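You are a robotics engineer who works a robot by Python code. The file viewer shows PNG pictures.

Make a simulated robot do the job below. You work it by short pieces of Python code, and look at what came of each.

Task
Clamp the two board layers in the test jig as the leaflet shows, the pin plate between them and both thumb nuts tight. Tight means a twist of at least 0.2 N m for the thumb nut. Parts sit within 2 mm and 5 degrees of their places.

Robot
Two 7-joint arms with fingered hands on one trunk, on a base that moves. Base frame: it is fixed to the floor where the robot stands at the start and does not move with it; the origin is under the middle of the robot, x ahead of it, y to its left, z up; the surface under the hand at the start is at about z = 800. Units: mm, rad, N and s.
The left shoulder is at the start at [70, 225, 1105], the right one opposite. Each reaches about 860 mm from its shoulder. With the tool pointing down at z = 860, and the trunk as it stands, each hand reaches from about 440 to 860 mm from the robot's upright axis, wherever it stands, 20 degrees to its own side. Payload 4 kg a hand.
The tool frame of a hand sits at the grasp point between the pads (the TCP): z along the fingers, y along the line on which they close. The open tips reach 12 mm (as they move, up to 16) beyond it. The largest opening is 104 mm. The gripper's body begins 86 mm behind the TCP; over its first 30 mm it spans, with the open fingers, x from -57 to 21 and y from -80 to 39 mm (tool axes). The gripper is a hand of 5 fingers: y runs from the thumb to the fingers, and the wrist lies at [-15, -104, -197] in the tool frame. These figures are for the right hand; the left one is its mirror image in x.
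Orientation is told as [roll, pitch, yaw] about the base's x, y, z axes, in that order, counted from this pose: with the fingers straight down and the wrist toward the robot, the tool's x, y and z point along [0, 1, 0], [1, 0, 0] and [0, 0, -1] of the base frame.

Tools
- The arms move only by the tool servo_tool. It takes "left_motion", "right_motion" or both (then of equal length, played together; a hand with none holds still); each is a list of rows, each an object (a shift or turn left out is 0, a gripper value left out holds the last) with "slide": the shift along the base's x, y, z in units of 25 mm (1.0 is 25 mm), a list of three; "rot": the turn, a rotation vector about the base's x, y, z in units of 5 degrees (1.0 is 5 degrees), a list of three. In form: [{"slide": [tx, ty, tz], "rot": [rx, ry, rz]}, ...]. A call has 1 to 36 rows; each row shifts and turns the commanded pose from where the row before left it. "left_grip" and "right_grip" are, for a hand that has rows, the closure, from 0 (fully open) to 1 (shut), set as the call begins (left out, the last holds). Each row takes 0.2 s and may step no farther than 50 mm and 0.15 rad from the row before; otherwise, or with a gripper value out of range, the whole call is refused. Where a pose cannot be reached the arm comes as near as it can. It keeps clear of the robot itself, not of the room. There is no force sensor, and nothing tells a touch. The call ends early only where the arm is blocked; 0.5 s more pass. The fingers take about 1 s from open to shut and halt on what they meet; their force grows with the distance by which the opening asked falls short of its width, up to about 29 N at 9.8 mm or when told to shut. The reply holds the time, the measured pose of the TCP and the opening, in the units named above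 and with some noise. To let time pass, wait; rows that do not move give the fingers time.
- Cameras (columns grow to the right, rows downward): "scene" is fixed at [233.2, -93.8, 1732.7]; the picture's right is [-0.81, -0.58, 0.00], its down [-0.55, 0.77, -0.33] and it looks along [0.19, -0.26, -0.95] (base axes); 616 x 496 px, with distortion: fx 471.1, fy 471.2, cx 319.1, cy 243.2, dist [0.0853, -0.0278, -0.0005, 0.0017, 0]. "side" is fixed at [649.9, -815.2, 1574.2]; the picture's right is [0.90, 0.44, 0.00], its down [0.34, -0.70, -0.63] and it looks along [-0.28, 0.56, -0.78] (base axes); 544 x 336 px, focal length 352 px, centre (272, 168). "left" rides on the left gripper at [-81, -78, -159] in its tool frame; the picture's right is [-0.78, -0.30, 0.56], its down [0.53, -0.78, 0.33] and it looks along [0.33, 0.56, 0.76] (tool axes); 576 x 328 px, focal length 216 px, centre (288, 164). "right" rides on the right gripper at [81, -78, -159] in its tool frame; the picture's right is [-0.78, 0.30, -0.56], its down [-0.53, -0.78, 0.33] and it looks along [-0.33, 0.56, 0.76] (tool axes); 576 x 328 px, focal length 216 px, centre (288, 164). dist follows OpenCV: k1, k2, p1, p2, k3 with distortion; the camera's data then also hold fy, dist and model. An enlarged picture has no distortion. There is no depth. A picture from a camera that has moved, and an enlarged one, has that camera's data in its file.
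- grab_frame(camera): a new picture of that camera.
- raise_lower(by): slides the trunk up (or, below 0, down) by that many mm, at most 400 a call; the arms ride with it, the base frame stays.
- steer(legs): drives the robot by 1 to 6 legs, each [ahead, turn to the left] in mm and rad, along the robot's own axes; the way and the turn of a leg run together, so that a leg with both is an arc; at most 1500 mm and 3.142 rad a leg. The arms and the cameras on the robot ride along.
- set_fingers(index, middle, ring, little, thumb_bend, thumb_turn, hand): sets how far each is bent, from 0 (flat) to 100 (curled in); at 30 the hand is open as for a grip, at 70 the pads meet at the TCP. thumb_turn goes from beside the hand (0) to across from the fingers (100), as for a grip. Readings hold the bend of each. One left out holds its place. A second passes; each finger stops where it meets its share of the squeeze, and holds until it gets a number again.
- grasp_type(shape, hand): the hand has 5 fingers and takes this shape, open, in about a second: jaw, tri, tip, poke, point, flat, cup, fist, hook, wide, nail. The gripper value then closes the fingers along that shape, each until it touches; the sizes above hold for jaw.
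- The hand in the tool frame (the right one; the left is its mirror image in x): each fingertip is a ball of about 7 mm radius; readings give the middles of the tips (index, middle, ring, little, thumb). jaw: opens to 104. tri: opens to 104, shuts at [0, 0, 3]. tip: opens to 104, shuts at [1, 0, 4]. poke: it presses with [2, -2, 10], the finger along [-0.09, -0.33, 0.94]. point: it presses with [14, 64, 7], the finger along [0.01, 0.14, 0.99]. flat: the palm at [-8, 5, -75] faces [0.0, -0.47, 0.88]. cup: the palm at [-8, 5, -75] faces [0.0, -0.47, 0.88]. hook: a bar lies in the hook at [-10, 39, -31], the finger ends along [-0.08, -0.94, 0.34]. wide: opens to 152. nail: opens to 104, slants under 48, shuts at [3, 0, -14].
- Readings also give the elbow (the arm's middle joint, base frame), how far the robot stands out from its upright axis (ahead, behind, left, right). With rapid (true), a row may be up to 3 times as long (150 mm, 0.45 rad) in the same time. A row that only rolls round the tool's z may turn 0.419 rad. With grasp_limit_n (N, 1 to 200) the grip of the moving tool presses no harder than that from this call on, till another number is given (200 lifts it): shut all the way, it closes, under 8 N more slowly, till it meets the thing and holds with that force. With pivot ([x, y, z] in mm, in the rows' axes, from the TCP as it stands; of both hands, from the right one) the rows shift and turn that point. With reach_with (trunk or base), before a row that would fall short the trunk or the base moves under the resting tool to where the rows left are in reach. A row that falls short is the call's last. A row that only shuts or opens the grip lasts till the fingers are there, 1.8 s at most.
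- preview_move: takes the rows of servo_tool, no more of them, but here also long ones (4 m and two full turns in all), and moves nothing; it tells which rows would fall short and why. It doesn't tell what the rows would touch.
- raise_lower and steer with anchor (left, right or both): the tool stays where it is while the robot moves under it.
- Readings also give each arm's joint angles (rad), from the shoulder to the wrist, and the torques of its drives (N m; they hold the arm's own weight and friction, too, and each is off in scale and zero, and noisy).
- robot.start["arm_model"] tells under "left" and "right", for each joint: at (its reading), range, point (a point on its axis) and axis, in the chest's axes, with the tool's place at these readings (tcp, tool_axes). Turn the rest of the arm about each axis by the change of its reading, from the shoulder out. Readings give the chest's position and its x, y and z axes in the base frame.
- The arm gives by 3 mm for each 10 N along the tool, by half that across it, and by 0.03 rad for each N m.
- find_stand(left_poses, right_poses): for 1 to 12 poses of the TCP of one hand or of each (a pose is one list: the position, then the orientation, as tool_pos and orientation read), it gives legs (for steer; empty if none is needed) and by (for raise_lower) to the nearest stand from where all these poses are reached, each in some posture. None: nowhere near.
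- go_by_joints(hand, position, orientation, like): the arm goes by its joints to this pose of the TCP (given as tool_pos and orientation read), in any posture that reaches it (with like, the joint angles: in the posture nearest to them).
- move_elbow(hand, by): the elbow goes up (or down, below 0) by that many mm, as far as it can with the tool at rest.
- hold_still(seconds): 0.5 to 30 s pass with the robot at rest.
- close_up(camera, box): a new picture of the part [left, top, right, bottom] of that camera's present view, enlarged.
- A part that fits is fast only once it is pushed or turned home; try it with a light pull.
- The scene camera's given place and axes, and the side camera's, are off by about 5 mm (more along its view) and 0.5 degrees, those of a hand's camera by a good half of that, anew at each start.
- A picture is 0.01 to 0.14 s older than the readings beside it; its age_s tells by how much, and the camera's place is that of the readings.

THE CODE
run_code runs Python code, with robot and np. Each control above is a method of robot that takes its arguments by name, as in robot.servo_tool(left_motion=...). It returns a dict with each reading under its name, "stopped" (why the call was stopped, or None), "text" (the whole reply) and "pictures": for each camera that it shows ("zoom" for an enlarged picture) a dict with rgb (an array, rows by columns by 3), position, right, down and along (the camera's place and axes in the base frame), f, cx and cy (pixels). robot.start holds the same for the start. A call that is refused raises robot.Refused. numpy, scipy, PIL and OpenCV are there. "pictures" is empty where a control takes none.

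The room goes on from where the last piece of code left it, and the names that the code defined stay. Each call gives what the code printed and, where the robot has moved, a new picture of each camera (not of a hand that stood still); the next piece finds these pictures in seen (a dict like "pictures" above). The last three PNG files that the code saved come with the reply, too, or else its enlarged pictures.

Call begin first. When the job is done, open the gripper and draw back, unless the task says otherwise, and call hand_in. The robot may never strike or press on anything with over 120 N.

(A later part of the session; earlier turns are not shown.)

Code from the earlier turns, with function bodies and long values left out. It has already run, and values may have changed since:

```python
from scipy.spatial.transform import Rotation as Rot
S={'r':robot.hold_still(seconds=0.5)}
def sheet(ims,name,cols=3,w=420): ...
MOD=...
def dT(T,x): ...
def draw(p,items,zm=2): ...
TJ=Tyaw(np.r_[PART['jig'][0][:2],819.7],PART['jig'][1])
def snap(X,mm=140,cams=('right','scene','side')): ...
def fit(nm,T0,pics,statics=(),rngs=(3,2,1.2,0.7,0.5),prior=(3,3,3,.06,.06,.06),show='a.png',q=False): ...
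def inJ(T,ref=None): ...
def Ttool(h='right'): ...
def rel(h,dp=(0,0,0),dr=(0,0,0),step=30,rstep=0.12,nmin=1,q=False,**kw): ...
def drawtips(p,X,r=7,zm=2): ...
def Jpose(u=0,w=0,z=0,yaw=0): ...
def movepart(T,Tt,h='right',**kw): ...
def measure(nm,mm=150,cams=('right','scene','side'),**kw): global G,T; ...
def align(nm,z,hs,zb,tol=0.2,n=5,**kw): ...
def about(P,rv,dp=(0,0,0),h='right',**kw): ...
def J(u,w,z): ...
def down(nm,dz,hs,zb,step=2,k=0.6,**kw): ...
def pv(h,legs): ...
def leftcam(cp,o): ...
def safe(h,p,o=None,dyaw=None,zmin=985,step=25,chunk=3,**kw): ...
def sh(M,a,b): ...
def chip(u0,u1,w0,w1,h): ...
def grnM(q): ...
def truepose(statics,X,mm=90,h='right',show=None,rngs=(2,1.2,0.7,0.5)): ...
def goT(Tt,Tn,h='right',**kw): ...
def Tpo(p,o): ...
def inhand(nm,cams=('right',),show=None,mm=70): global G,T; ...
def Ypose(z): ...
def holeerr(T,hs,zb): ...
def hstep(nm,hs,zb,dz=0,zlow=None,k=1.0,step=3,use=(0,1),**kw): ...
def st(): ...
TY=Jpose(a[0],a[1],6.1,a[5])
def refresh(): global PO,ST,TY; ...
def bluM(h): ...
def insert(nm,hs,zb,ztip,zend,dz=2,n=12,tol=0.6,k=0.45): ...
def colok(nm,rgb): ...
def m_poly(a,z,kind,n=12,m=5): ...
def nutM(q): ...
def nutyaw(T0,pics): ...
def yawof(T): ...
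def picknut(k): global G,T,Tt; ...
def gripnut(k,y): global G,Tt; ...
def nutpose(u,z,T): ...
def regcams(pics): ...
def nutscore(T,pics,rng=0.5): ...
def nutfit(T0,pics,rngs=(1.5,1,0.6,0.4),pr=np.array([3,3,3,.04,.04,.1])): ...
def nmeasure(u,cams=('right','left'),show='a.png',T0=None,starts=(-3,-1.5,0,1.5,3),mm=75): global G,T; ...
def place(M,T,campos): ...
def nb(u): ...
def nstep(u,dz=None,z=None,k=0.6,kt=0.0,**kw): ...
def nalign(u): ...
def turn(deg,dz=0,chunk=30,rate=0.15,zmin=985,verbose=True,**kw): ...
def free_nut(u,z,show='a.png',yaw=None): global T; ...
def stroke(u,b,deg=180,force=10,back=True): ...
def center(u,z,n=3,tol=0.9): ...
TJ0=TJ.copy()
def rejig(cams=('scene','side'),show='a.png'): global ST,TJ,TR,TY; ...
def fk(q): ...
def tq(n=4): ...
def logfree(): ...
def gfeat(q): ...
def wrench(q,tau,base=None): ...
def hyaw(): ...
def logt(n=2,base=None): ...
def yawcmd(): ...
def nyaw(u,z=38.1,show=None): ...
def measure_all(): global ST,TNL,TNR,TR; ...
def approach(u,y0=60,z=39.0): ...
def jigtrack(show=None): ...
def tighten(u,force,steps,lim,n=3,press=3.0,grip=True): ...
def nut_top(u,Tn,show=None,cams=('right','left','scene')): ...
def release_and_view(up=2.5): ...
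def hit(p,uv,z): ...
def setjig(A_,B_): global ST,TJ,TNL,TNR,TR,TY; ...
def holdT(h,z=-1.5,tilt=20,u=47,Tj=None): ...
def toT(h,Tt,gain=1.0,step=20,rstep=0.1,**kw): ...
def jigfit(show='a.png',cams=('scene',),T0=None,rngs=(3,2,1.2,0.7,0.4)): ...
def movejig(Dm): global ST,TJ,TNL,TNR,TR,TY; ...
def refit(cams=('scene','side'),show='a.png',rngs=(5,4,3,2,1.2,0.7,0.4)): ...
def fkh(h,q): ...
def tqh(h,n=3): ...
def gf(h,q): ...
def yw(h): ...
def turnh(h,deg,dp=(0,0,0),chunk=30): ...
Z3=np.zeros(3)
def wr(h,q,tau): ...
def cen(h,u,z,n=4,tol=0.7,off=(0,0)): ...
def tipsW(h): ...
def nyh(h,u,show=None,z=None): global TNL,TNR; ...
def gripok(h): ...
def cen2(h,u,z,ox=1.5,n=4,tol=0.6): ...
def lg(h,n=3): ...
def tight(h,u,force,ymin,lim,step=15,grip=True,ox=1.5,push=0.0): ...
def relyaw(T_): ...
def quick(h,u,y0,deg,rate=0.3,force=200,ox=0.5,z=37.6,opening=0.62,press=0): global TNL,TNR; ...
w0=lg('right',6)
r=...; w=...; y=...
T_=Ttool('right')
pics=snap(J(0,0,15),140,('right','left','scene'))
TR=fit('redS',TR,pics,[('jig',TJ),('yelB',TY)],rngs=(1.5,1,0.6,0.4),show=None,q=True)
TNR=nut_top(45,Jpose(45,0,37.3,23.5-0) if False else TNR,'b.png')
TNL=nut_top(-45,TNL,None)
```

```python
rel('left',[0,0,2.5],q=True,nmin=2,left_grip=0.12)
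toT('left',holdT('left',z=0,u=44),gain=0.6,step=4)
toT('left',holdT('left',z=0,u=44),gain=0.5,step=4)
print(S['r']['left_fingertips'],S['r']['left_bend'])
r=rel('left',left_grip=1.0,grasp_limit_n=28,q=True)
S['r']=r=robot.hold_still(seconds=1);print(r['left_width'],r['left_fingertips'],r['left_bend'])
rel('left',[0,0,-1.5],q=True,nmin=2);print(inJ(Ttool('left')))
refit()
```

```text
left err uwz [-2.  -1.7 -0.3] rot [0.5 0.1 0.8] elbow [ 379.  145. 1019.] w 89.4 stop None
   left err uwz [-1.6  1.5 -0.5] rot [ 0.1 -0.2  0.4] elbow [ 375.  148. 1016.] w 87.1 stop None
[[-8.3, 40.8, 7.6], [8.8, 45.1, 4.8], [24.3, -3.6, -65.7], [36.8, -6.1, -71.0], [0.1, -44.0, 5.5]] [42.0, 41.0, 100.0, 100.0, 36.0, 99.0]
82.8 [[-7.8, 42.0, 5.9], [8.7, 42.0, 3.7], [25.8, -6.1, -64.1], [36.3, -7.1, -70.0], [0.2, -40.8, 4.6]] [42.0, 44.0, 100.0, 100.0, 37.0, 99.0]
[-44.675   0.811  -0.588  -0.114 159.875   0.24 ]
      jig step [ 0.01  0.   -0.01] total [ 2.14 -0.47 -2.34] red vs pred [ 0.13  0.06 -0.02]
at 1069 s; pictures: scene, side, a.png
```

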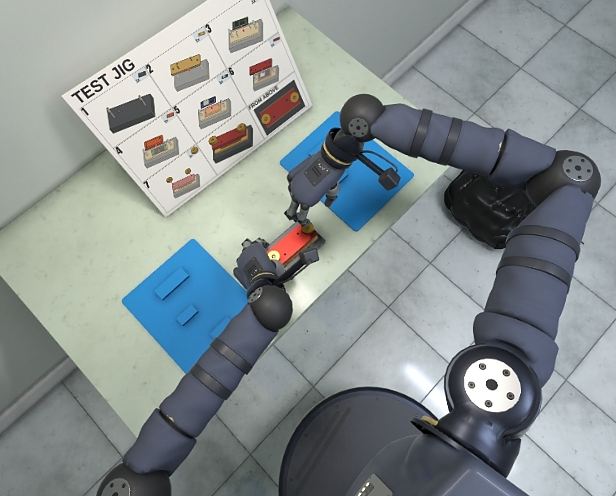

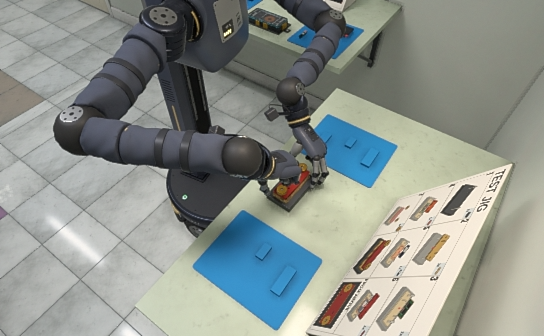

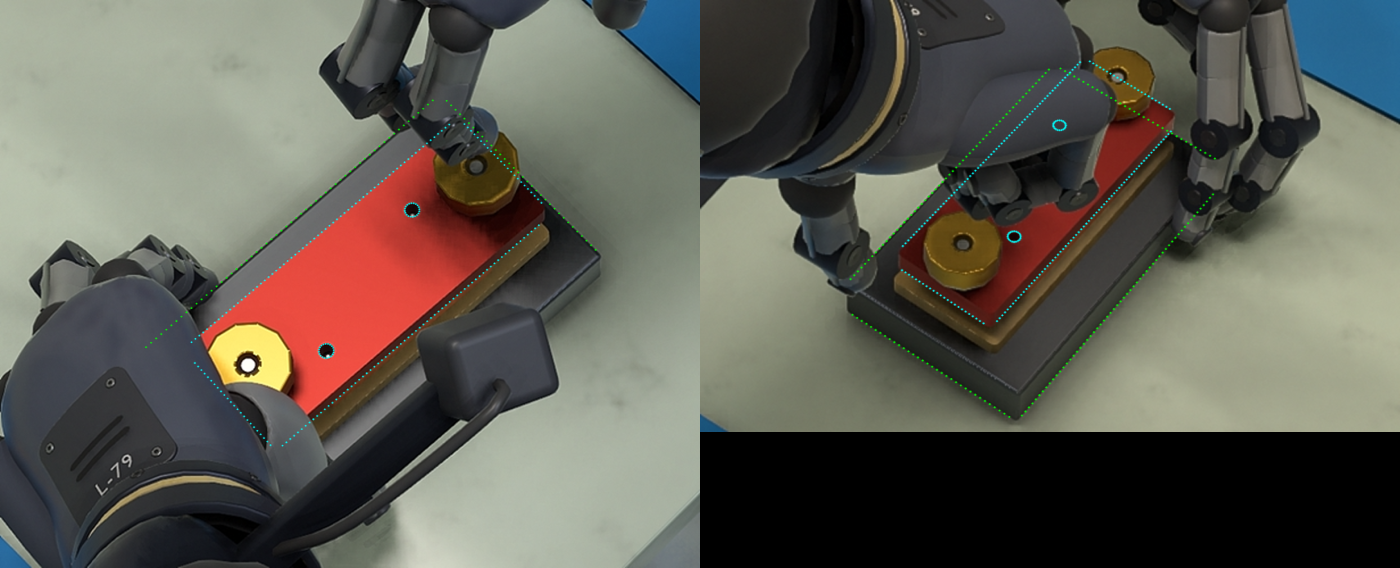

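```python
def nyh(h,u,show=None,z=None):
    Tn=TNL if u<0 else TNR
    pics=regcams(snap(J(u*0.85,0,36),75,('right','left')))
    C=[nutfit(dT(Tn,np.r_[0,0,0,0,0,np.radians(a)]),pics,rngs=(1,0.6,0.4),pr=np.array([.4,.4,.3,.005,.005,.1])) for a in range(0,-30,-5)]
    sc=[nutscore(t,pics).sum() for t in C];T1=C[int(np.argmax(sc))];y=yawof(T1)%30
    print(f"      nut rel {relyaw(T1):.1f} (stored {relyaw(Tn):.1f}) minus hand {(y-yw(h)+15)%30-15:.1f} cands {[(round(relyaw(c)),int(s)) for c,s in zip(C,sc)]}")
    if show: sheet([draw(p,[(MOD['nut'],T1,(0,255,0))]) for p in pics],show,cols=2,w=800)
    return y
safe('right',J(45,0,62),[0,0,99])
cen('right',45,58)
rel('right',[0,0,-19],q=True,step=6)
cen2('right',45,36.9,ox=0.0,n=5,tol=0.5)
w0=lg('right',4)
rel('right',q=True,right_grip=1.0,grasp_limit_n=200);lg('right',4)
r=rel('right',Z3,np.radians([0,0,-30]),rstep=0.4,q=True);w=lg('right',6);print('   mean',w.round(3))
refit(show=None,rngs=(3,2,1.2,0.7,0.4));y=nyh('right',45,'b.png')
```

```text
right [452.3, -351.6, 883.0] [-0.06 -0.17 99.06] w 41.1 q [1.239, 1.26, -1.243, 1.607, 2.114, -1.478, -1.426] stop None t 1071.0
  elbows [[153, -544, 1090], [184, -534, 1073]]
   centred, rest [-0.1 -0.2  0.6]
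   centred, rest [ 0.6 -0.9 -0.6]
   right yaw 98.9 nut in tool [-0.4 -1.2  4. ] F [-0.   0.2] Mz [-0.01 -0.01  0.02 -0.02] w 41.1 tips [8.9, 27.1, 3.5] [-8.3, 28.8, 4.0] [0.3, -29.4, 3.4]
   right yaw 99.4 nut in tool [-0.7 -0.1  3.2] F [-3.1  2.6] Mz [-0.04 -0.01 -0.09 -0.13] w 14.2 tips [3.9, 14.4, 3.9] [-12.4, 11.7, 2.5] [-2.3, -17.2, 3.3]
   right yaw 68.9 nut in tool [ 2.4 -3.2  4.9] F [ 3.6 -2.5] Mz [-0.1  -0.13 -0.2   0.07  0.03  0.13] w 0.1 tips [10.5, 11.1, 5.3] [-9.6, -1.4, 0.2] [2.4, 10.4, -2.2]
   mean [ 3.647 -2.461 -0.033]
      jig step [-0.7   0.86 -4.43] total [ 1.48  0.41 -6.77] red vs pred [-0.44 -0.    0.55]
      nut rel 10.6 (stored 24.0) minus hand -14.5 cands [(25, 8), (17, 10), (11, 12), (7, 10), (4, 9), (1, 11)]
at 1086 s; pictures: scene, right, side, b.png
```

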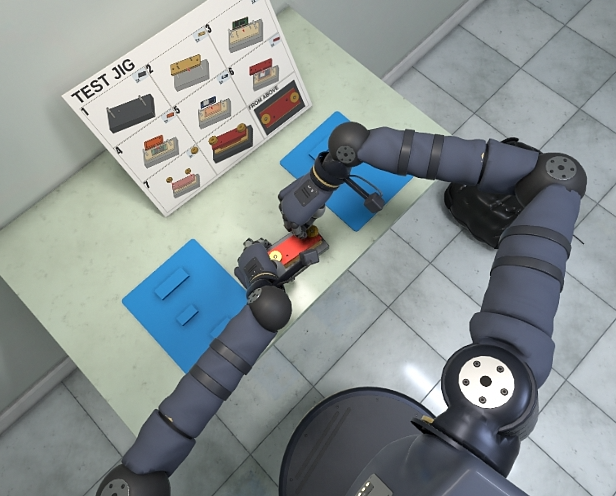

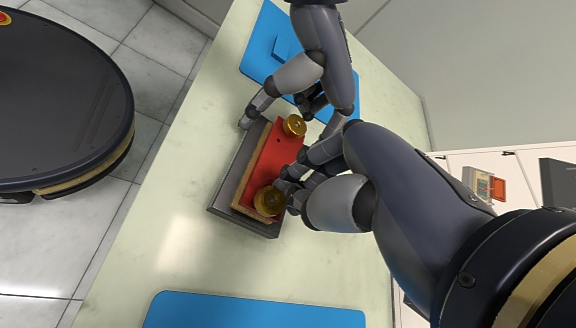

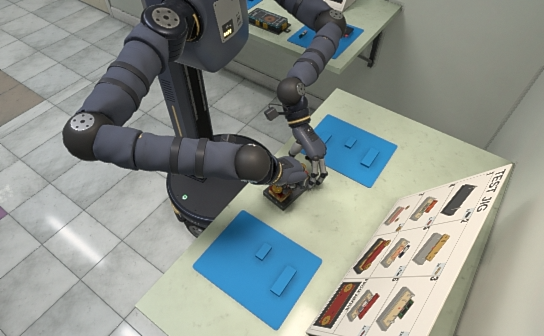

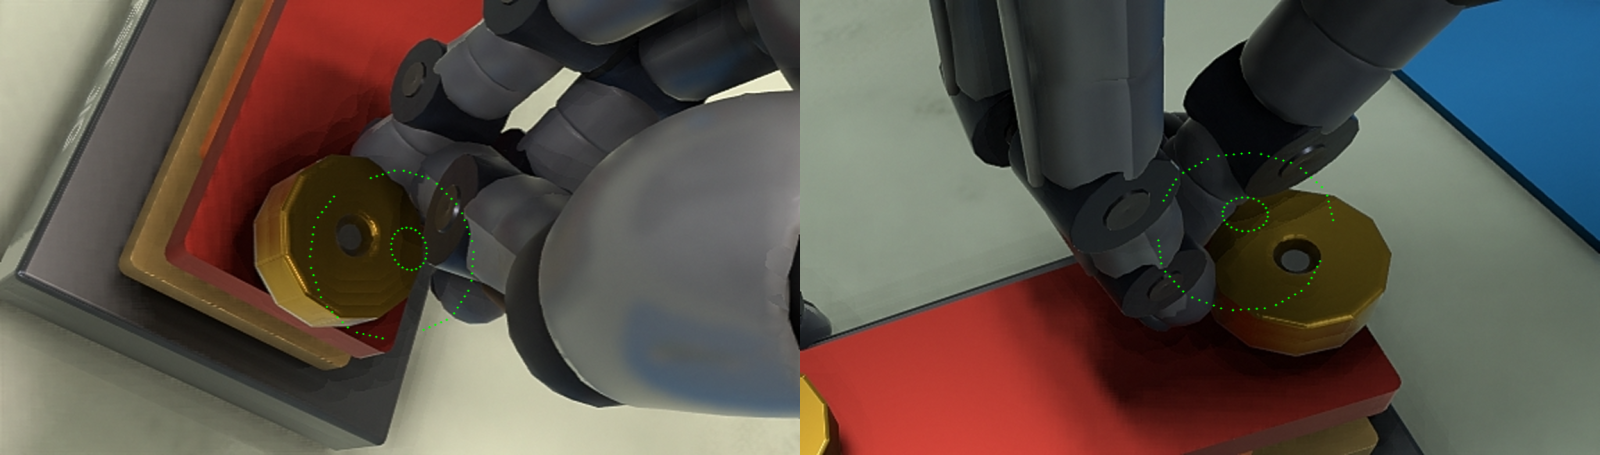

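```python
T_=Ttool('right')
rel('right',-T_[:3,0]*5+T_[:3,1]*3+[0,0,3],q=True,step=4)
rel('right',[0,0,30],q=True,step=8)
rel('right',right_grip=0.6,q=True,nmin=2)
safe('right',J(125,0,110),[0,0,40])
pics=snap(J(0,0,10),160,('scene','side','right','left'))
sheet([draw(p,[(MOD['jig'],TJ,(0,255,0))]) for p in pics],'a.png',cols=2,w=750)
r=S['r'];print(r['left_width'],r['left_fingertips'],r['left_bend'],r['left_joint torques'])
```

```text
right [429.3, -426.2, 929.4] [-0.11 -0.11 40.05] w 42.3 q [1.171, 1.693, -1.155, 1.909, 1.951, -1.007, -0.567] stop None t 1091.9
  elbows [[94, -553, 1107], [52, -553, 1125]]
80.6 [[-9.7, 39.8, 5.6], [7.7, 40.0, 4.7], [24.5, -3.6, -66.5], [36.9, -5.2, -71.1], [-0.6, -42.7, 3.3]] [43.0, 45.0, 100.0, 100.0, 37.0, 99.0] [17.32, 0.6, 7.73, -1.46, -1.66, -0.69, 0.01]
at 1092 s; pictures: scene, right, side, a.png
```

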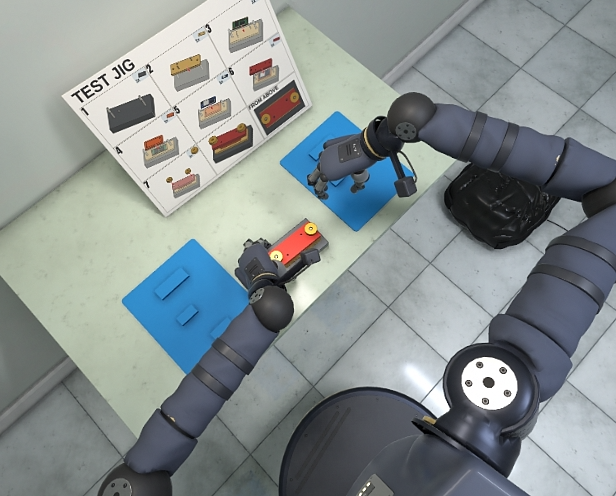

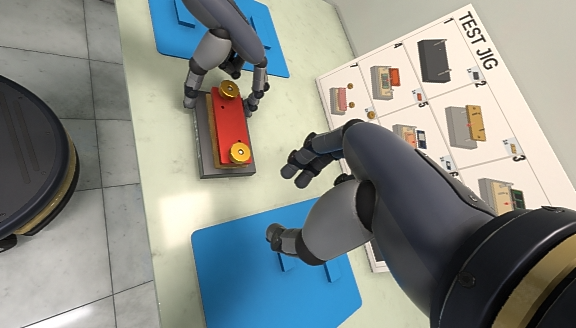

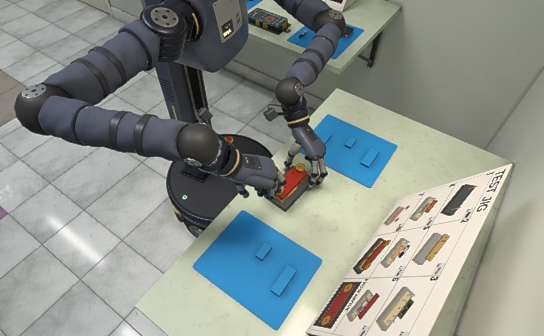

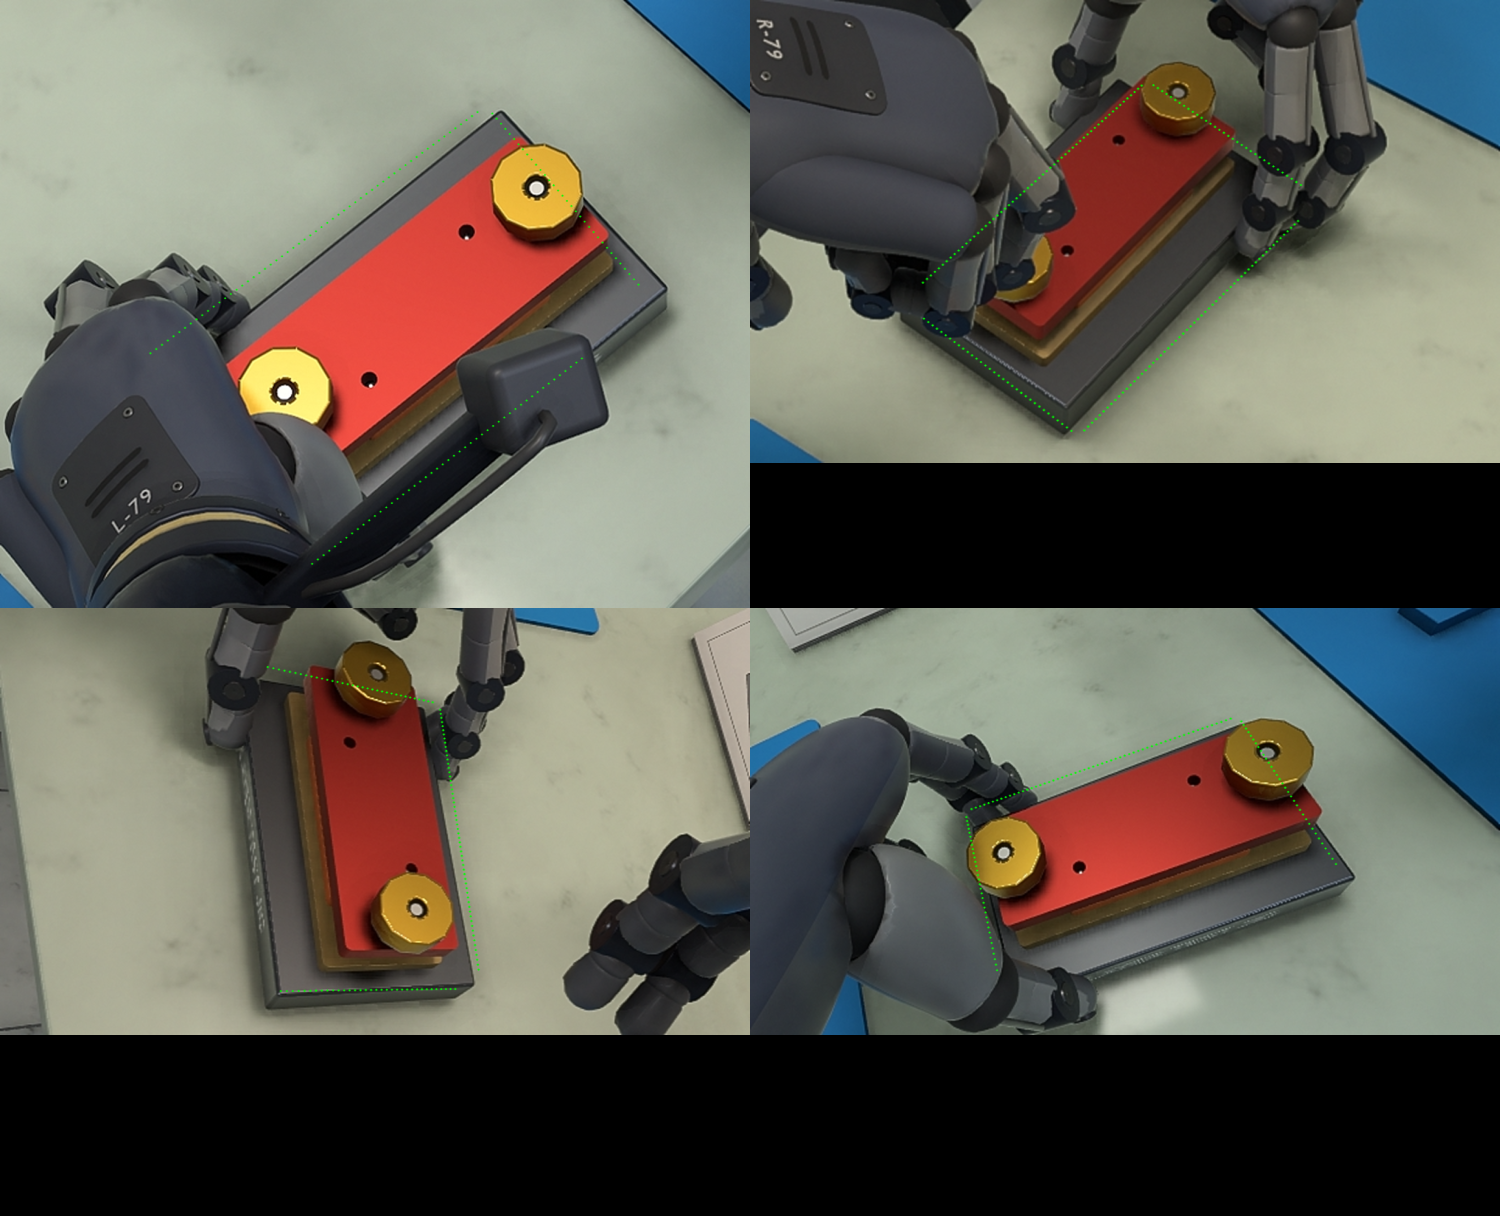

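```python
p=pics[0];k=616/750
A_=hit(p,(284.5*k,392.5*k),819.7+36);B_=hit(p,(537*k,187.5*k),819.7+36);print(np.linalg.norm(A_-B_))
setjig(A_,B_);refit(show=None);print(inJ(Ttool('left')))
for i in range(3):
    r=rel('left',[0,0,1.5],q=True,nmin=2,left_grip=0.05);S['r']=r=robot.hold_still(seconds=0.7)
    print(inJ(Ttool('left'))[:3],r['left_width'],r['left_fingertips'],r['left_bend'],r['left_joint torques'][3:])
refit()
```

```text
90.22360873834154
      jig step [-0.12 -0.14 -0.02] total [ 5.28 -6.1  -4.43] red vs pred [ 0.08  0.13 -0.06]
[-46.652   1.419  -1.109  -2.866 159.866   0.436]
[-47.495   3.992   0.491] 95.8 [[-9.2, 56.5, 4.1], [8.0, 55.7, 4.1], [24.7, -6.7, -56.0], [35.8, -9.3, -61.1], [0.2, -58.1, 1.8]] [32.0, 32.0, 95.0, 96.0, 34.0, 98.0] [1.7, -0.65, 0.35, 0.03]
[-46.669   4.402   1.491] 95.8 [[-9.2, 56.5, 4.1], [8.0, 55.7, 4.1], [24.7, -6.7, -56.0], [35.8, -9.3, -61.1], [0.2, -58.1, 1.8]] [32.0, 32.0, 95.0, 96.0, 34.0, 98.0] [1.38, -0.67, 0.34, 0.1]
[-48.974   4.141   3.391] 95.8 [[-9.2, 56.5, 4.1], [8.0, 55.7, 4.1], [24.7, -6.7, -56.0], [35.8, -9.3, -61.1], [0.2, -58.1, 1.8]] [32.0, 32.0, 95.0, 96.0, 34.0, 98.0] [1.81, -0.67, 0.34, 0.0]
      jig step [ 0.  0. -0.] total [ 5.28 -6.09 -4.43] red vs pred [ 0.09  0.13 -0.09]
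at 1097 s; pictures: scene, left, side, a.png
```

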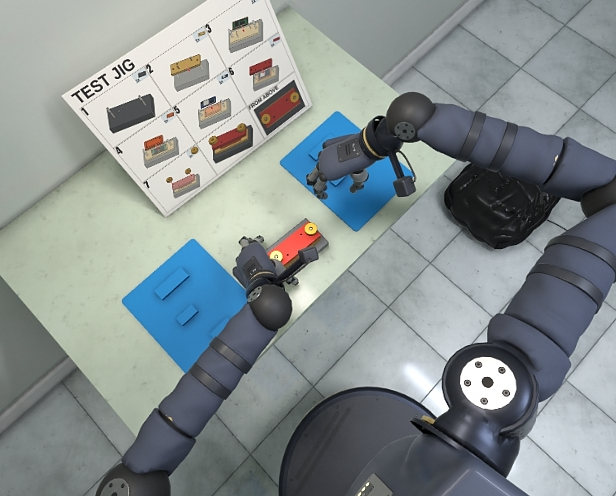

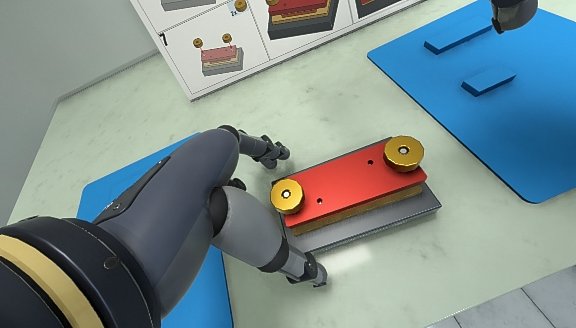

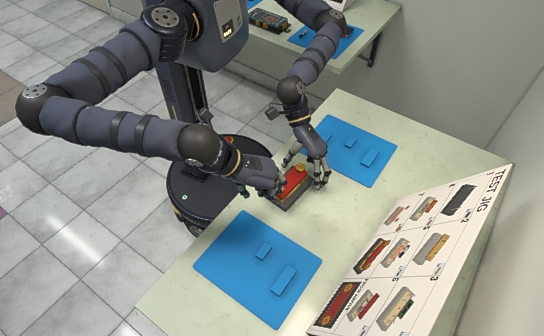

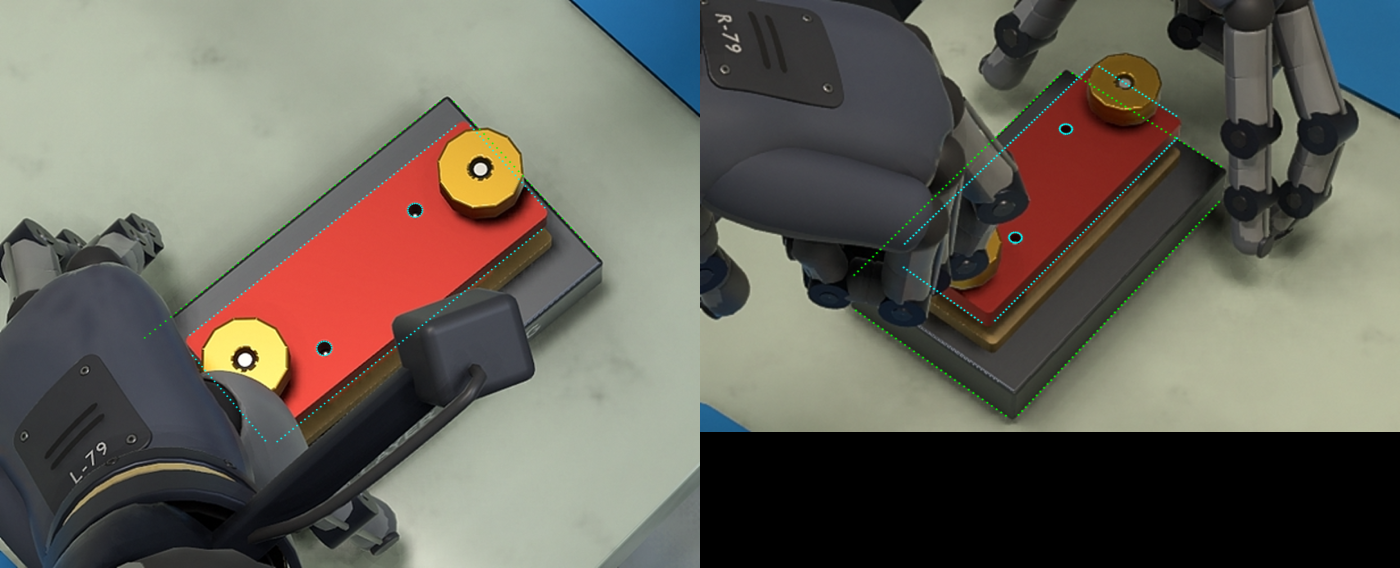

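```python
Tt=holdT('left',z=0.0,u=47);Tt[:3,3]+=TJ[:3,1]*-1.2
for g in (0.8,0.6,0.5): toT('left',Tt,gain=g,step=3)
q0,t0=tqh('left',2)
r=rel('left',left_grip=1.0,grasp_limit_n=25,q=True);print(r['left_width'],r['left_fingertips'],r['left_bend'])
q1,t1=tqh('left',3);r=S['r'];print(r['left_width'],r['left_fingertips'],r['left_bend'],(t1-t0).round(2))
refit(show=None)
pics=snap(J(-45,0,20),110,('right','left','scene','side'))
sheet([p['rgb'] for p in pics],'a.png',cols=2,w=750)
```

```text
left err uwz [-0.4  2.7  1.7] rot [0.  0.  0.6] elbow [ 379.  151. 1016.] w 95.8 stop None
   left err uwz [ 0.7 -1.3  0.5] rot [ 0. -0. -0.] elbow [ 378.  150. 1016.] w 95.8 stop None
   left err uwz [-0.1  0.7  0. ] rot [ 0. -0. -0.] elbow [ 378.  150. 1016.] w 95.8 stop None
66.6 [[-9.0, 42.4, 4.0], [9.0, 41.9, 4.4], [25.4, -7.2, -61.2], [35.0, -8.7, -66.0], [0.1, -41.0, 2.9]] [43.0, 43.0, 99.0, 100.0, 46.0, 99.0]
64.0 [[-9.0, 42.4, 4.0], [9.0, 41.9, 4.4], [25.1, -5.5, -65.2], [36.5, -6.1, -70.2], [0.1, -41.0, 2.9]] [43.0, 43.0, 100.0, 100.0, 48.0, 99.0] [-0.63 -0.42 -0.24  0.73  0.22  0.08 -0.02]
      jig step [-0.  0.  0.] total [ 5.27 -6.09 -4.43] red vs pred [ 0.09  0.13 -0.05]
at 1103 s; pictures: scene, left, side, a.png
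```

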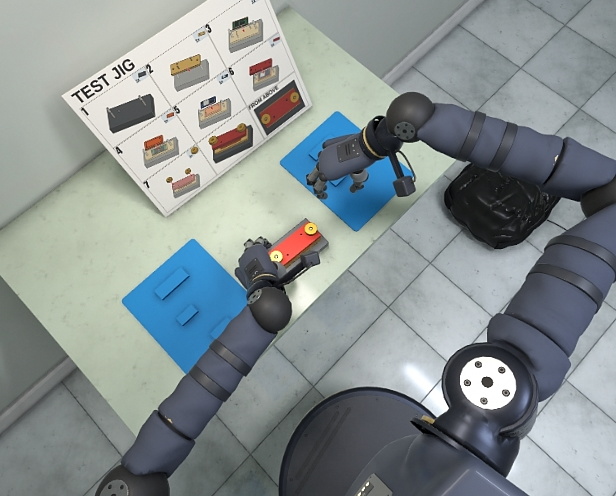

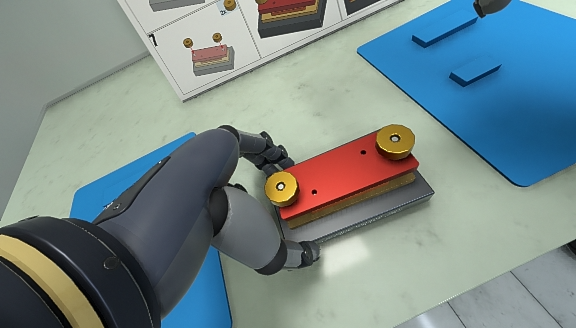

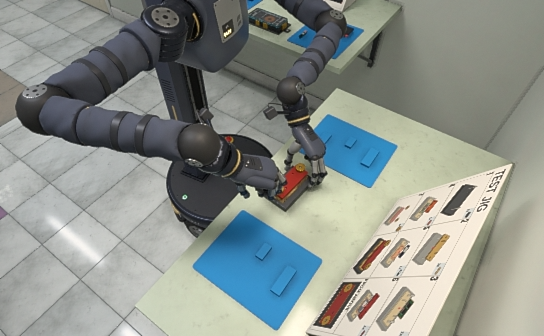

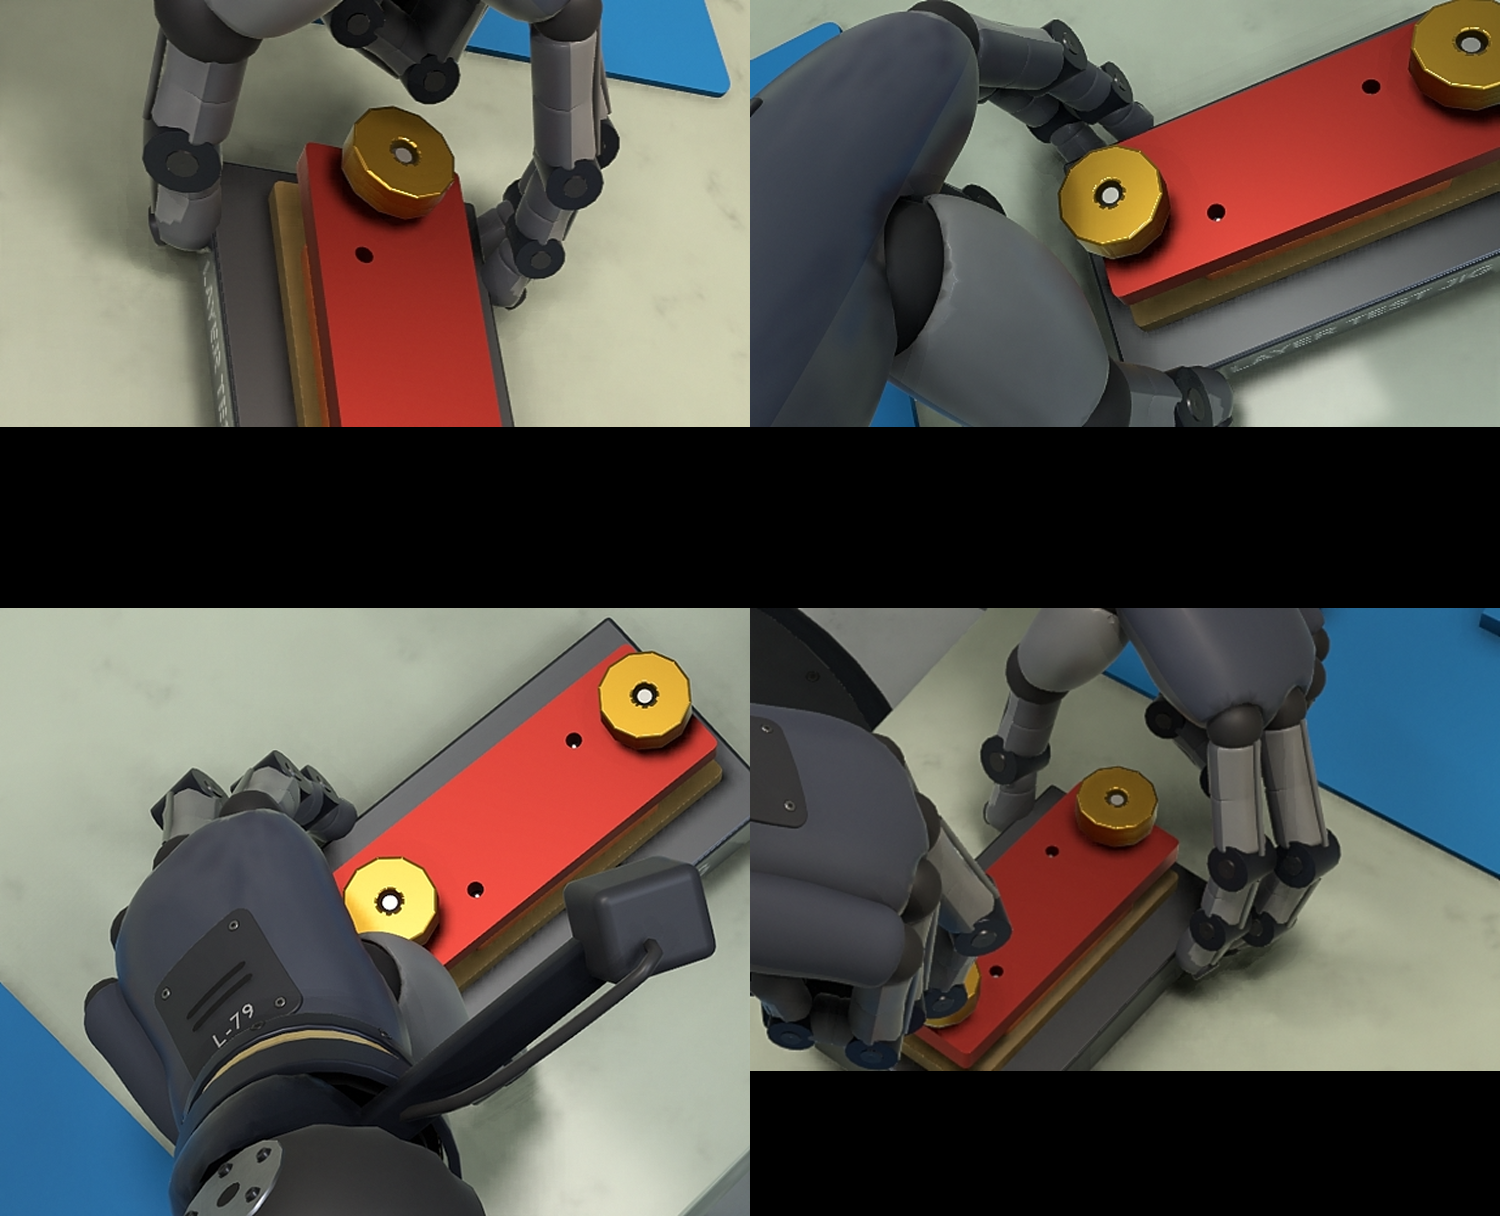

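```python
def slide_back(h,n=2,gain=1.0):
    Dm=TJ0@np.linalg.inv(TJ);T0_=Ttool(h);Tt=Dm@T0_
    dp=(Tt[:3,3]-T0_[:3,3])*[1,1,0]*gain;dr=Rot.from_matrix(Dm[:3,:3]).as_rotvec()*[0,0,1]*gain
    for i in range(n):
        Ta=Ttool(h);rel(h,dp/n,dr/n,step=2,rstep=0.02,q=True);Tb=Ttool(h)
        a=np.arctan2(*(Tb[:3,:3]@Ta[:3,:3].T)[[1,0],0])*0.8;D=np.eye(4);D[:3,:3]=Rot.from_rotvec([0,0,a]).as_matrix();D[:2,3]=Ta[:2,3]+(Tb[:2,3]-Ta[:2,3])*0.8-D[:2,:2]@Ta[:2,3]
        movejig(D);refit()
def regrip_hold(h):
    rel(h,q=True,**{h+'_grip':0.08});S['r']=robot.hold_still(seconds=0.5)
    refit(show=None)
    Tt=holdT(h,z=0.0,u=46);Tt[:3,3]+=TJ[:3,1]*-1.0
    for g in (0.7,0.5,0.5): toT(h,Tt,gain=g,step=3)
    r=rel(h,q=True,grasp_limit_n=28,**{h+'_grip':1.0});S['r']=r=robot.hold_still(seconds=1)
    print(r[h+'_width'],r[h+'_fingertips'],r[h+'_bend'])
slide_back('left',3,1.15)
regrip_hold('left')
refit(show=None)
safe('right',J(60,0,85),[0,0,73])
TNR=nut_top(45,TNR,'b.png',cams=('right','left'));print(relyaw(TNR))
```

```text
jig step [ 0.1  -0.86 -0.96] total [ 5.28 -6.1  -4.44] red vs pred [ 0.09  0.14 -0.05]
      jig step [ 0.23 -0.07 -0.39] total [ 4.72 -5.91 -3.63] red vs pred [ 0.15  0.12 -0.13]
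      jig step [-1.12 -1.17  0.54] total [ 3.34 -5.29 -1.71] red vs pred [ 0.06  0.12 -0.03]
      jig step [ 0.01 -0.    0.02] total [ 3.36 -5.29 -1.7 ] red vs pred [ 0.09  0.12 -0.09]
   left err uwz [-0.9  2.  -0.9] rot [ 0.2 -0.3  0.7] elbow [ 377.  149. 1009.] w 96.0 stop None
   left err uwz [-0.6  0.5  0.3] rot [-0.  -0.1  0.3] elbow [ 377.  149. 1014.] w 96.0 stop None
   left err uwz [-0.7  0.4  0.5] rot [-0.1 -0.1  0.3] elbow [ 377.  149. 1014.] w 96.0 stop None
62.3 [[-8.4, 42.1, 4.4], [9.0, 42.0, 3.0], [25.6, -6.3, -65.1], [36.0, -6.6, -70.5], [0.8, -40.7, 3.3]] [43.0, 43.0, 100.0, 100.0, 49.0, 99.0]
      jig step [ 0.01  0.01 -0.01] total [ 3.36 -5.28 -1.71] red vs pred [ 0.12  0.13 -0.05]
right [444.9, -366.3, 905.4] [ 0.   -0.11 72.94] w 42.3 q [1.155, 1.447, -1.134, 1.782, 2.072, -1.241, -1.033] stop None t 1114.8
  elbows [[87, -556, 1112], [128, -549, 1092]]
   nut 45 yaw30 [12.4, 13.0, 13.0, 13.1, 13.4] [119. 122. 122. 122. 122.] z 37.93
24.13538995276884
at 1115 s; pictures: scene, right, side, a.png, b.png
```

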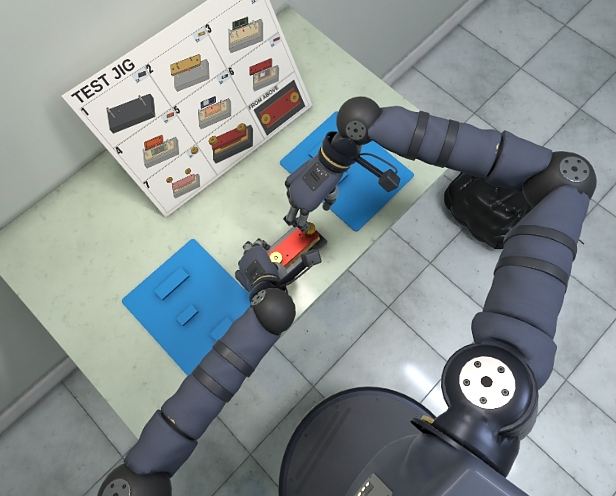

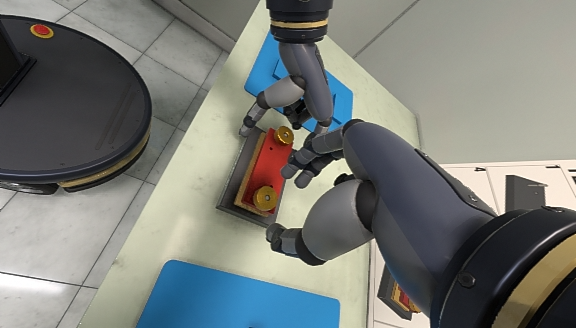

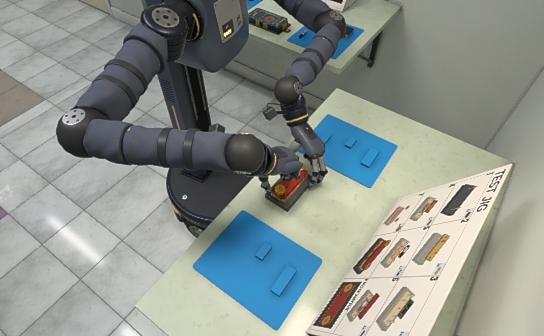

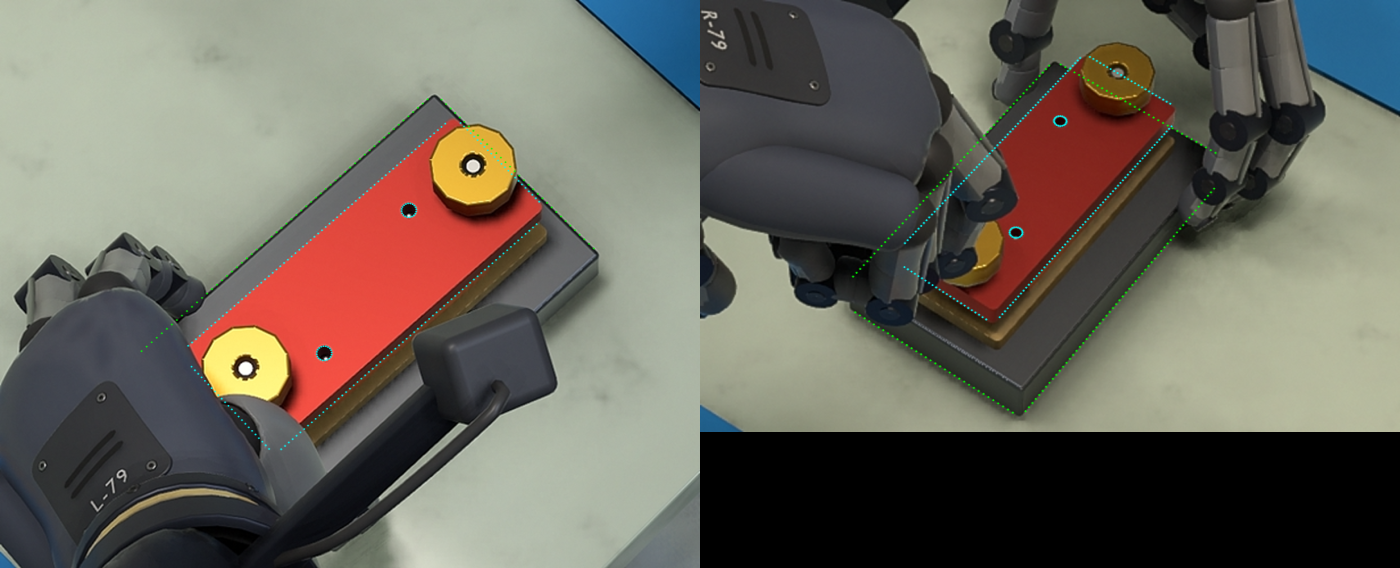

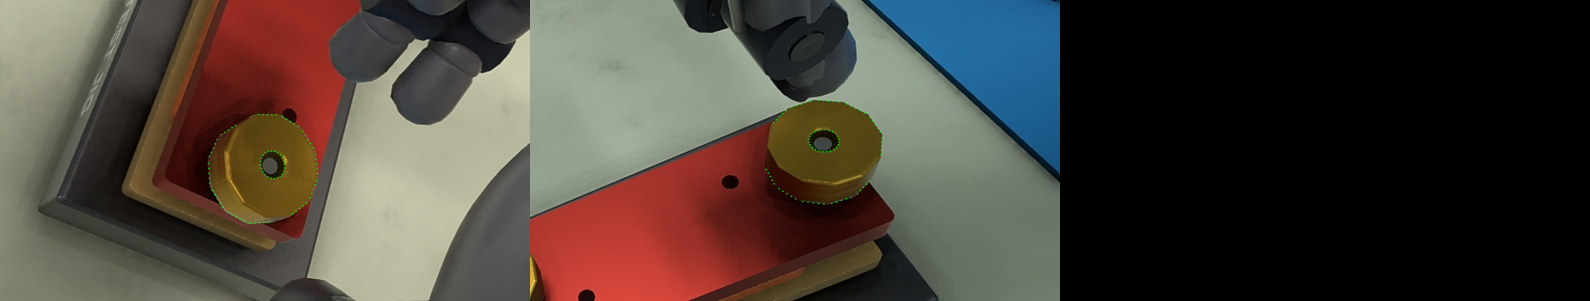

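```python
safe('right',J(45,0,62),[0,0,99])
cen('right',45,58)
rel('right',[0,0,-19],q=True,step=6)
cen2('right',45,37.3,ox=0.5,n=5,tol=0.5)
w0=lg('right',2)
rel('right',q=True,right_grip=0.895,grasp_limit_n=200);lg('right',3)
for a in (15,15):
    r=rel('right',Z3,np.radians([0,0,-a]),rstep=0.4,q=True);w=lg('right',4);print('   mean',w.round(3))
    d=refit(show=None,rngs=(3,2,1.2,0.7,0.4));y=nyh('right',45,'b.png')
    if not gripok('right') or abs(d[5])>1: break
```

```text
right [447.0, -353.0, 881.6] [-0.11  0.11 99.18] w 42.3 q [1.25, 1.281, -1.257, 1.632, 2.115, -1.471, -1.424] stop None t 1116.9
  elbows [[151, -543, 1084], [180, -533, 1076]]
   centred, rest [-0.4  0.3 -0.3]
   centred, rest [-0.6  1.3  0.4]
   right yaw 99.1 nut in tool [-0.1  1.3  3.3] F [-0.3  0.3] Mz [0.01 0.  ] w 42.3 tips [9.2, 27.9, 4.7] [-9.1, 28.2, 4.4] [0.2, -29.3, 4.2]
   right yaw 99.2 nut in tool [-0.2  1.3  3.3] F [0.1 0.3] Mz [-0.02 -0.02 -0.01] w 16.3 tips [9.2, 15.0, 4.2] [-10.1, 13.5, 3.4] [-0.9, -17.4, 2.9]
   right yaw 84.2 nut in tool [-0.6 -0.7  3.1] F [-2.4  1.5] Mz [-0.13 -0.17 -0.14 -0.14] w 16.3 tips [8.0, 13.8, 3.8] [-9.0, 13.6, 3.6] [4.9, -16.6, 1.3]
   mean [-2.444  1.518 -0.146]
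      jig step [ 0.01  0.01 -0.01] total [ 3.37 -5.27 -1.72] red vs pred [0.11 0.16 0.05]
      nut rel 23.6 (stored 24.1) minus hand -11.8 cands [(24, 84), (24, 84), (21, 76), (11, 62), (29, 73), (25, 83)]
   right yaw 69.6 nut in tool [-2.2 -0.2  3.9] F [-5.8  2.2] Mz [-0.15 -0.17 -0.17 -0.13] w 16.3 tips [9.0, 10.7, 3.5] [-9.9, 15.6, 3.0] [0.2, -17.3, 2.1]
   mean [-5.834  2.16  -0.156]
      jig step [0.08 0.23 0.28] total [ 3.46 -5.04 -1.44] red vs pred [0.1  0.15 0.03]
      nut rel 24.4 (stored 24.1) minus hand 3.8 cands [(24, 96), (24, 96), (22, 94), (8, 67), (28, 83), (24, 96)]
at 1129 s; pictures: scene, right, side, b.png
```

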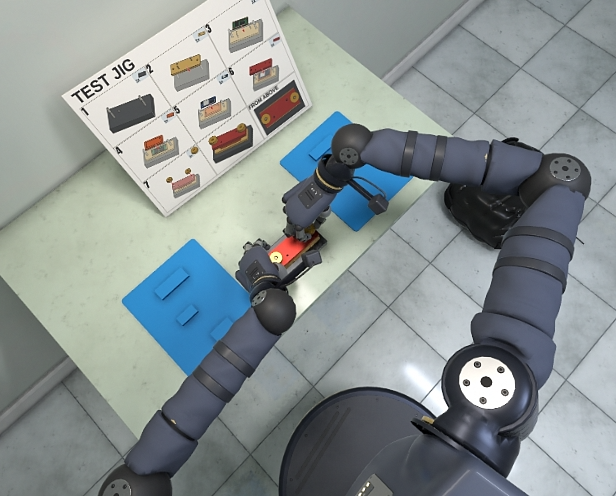

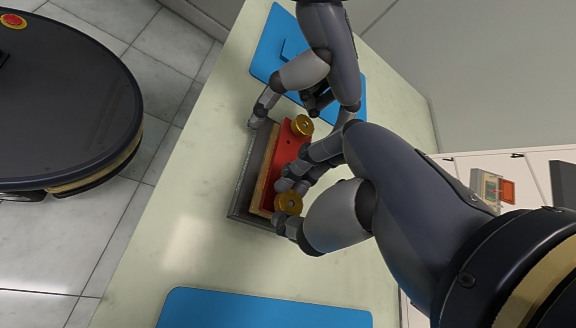

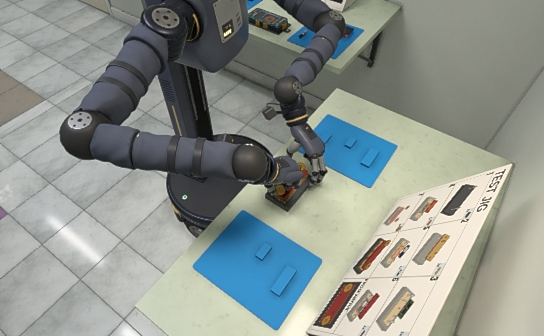

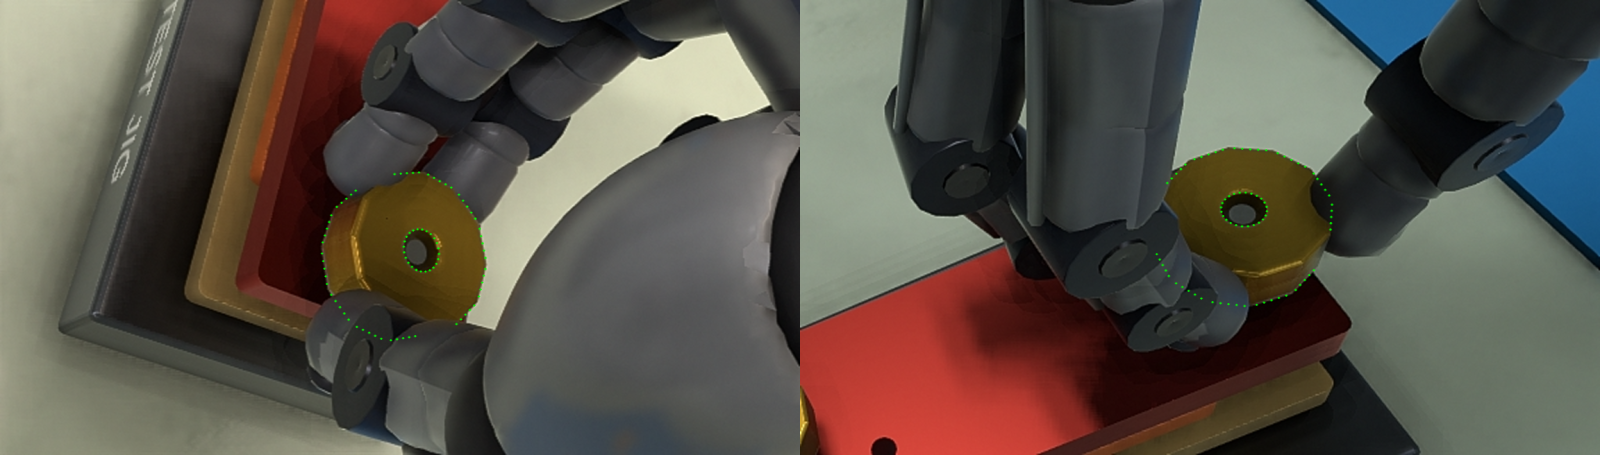

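```python
rel('right',q=True,right_grip=0.94);lg('right',3)
for a in (10,8,8,8):
    r=rel('right',Z3,np.radians([0,0,-a]),rstep=0.4,q=True);w=lg('right',4);print('   mean',w.round(3))
    d=refit(show=None,rngs=(3,2,1.2,0.7,0.4));y=nyh('right',45,'b.png')
    f=np.array(S['r']['right_fingertips'])
    if r['stopped'] or f[4,1]>-12 or f[4,0]>4.5 or min(f[0,1],f[1,1])<7.5 or abs(w[2])>0.42 or abs(d[5])>1: break
```

```text
right yaw 69.0 nut in tool [ 0.4 -0.3  3.3] F [0.8 2.1] Mz [-0.13 -0.09  0.01] w 13.1 tips [10.1, 12.3, 4.0] [-9.7, 12.2, 3.3] [2.4, -17.6, 3.3]
   right yaw 59.4 nut in tool [-1.1  1.1  3.9] F [-0.8  0.8] Mz [-0.04  0.   -0.04 -0.07] w 12.7 tips [8.4, 12.6, 3.5] [-9.9, 13.8, 3.8] [-1.1, -15.2, 3.0]
   mean [-0.752  0.812 -0.034]
      jig step [0.03 0.12 0.13] total [ 3.49 -4.92 -1.32] red vs pred [0.11 0.14 0.06]
      nut rel 23.9 (stored 24.1) minus hand 13.7 cands [(24, 98), (24, 99), (21, 83), (7, 68), (26, 94), (25, 98)]
   right yaw 51.5 nut in tool [-3.   1.7  3.7] F [-2.5  0.4] Mz [-0.27 -0.21 -0.24 -0.21] w 13.4 tips [7.9, 12.3, 4.3] [-9.7, 15.0, 3.6] [-3.0, -17.4, 3.1]
   mean [-2.549  0.397 -0.229]
      jig step [ 0.   -0.   -0.01] total [ 3.49 -4.92 -1.32] red vs pred [0.15 0.15 0.06]
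      nut rel 24.0 (stored 24.1) minus hand -8.3 cands [(24, 93), (23, 93), (22, 93), (7, 66), (25, 92), (24, 94)]
   right yaw 43.0 nut in tool [-4.  -6.6  4.5] F [ -5.  -10.7] Mz [-0.   -0.05 -0.    0.02] w 7.5 tips [8.2, 10.1, 4.0] [-8.7, 10.4, 4.6] [12.3, 1.1, -1.8]
   mean [ -4.985 -10.71   -0.009]
      jig step [ 1.77 -0.38  0.29] total [ 5.26 -5.34 -1.03] red vs pred [0.14 0.16 0.08]
      nut rel 24.0 (stored 24.1) minus hand 0.6 cands [(24, 37), (24, 36), (12, 15), (10, 21), (0, 22), (25, 35)]
at 1138 s; pictures: scene, right, side, b.png
```

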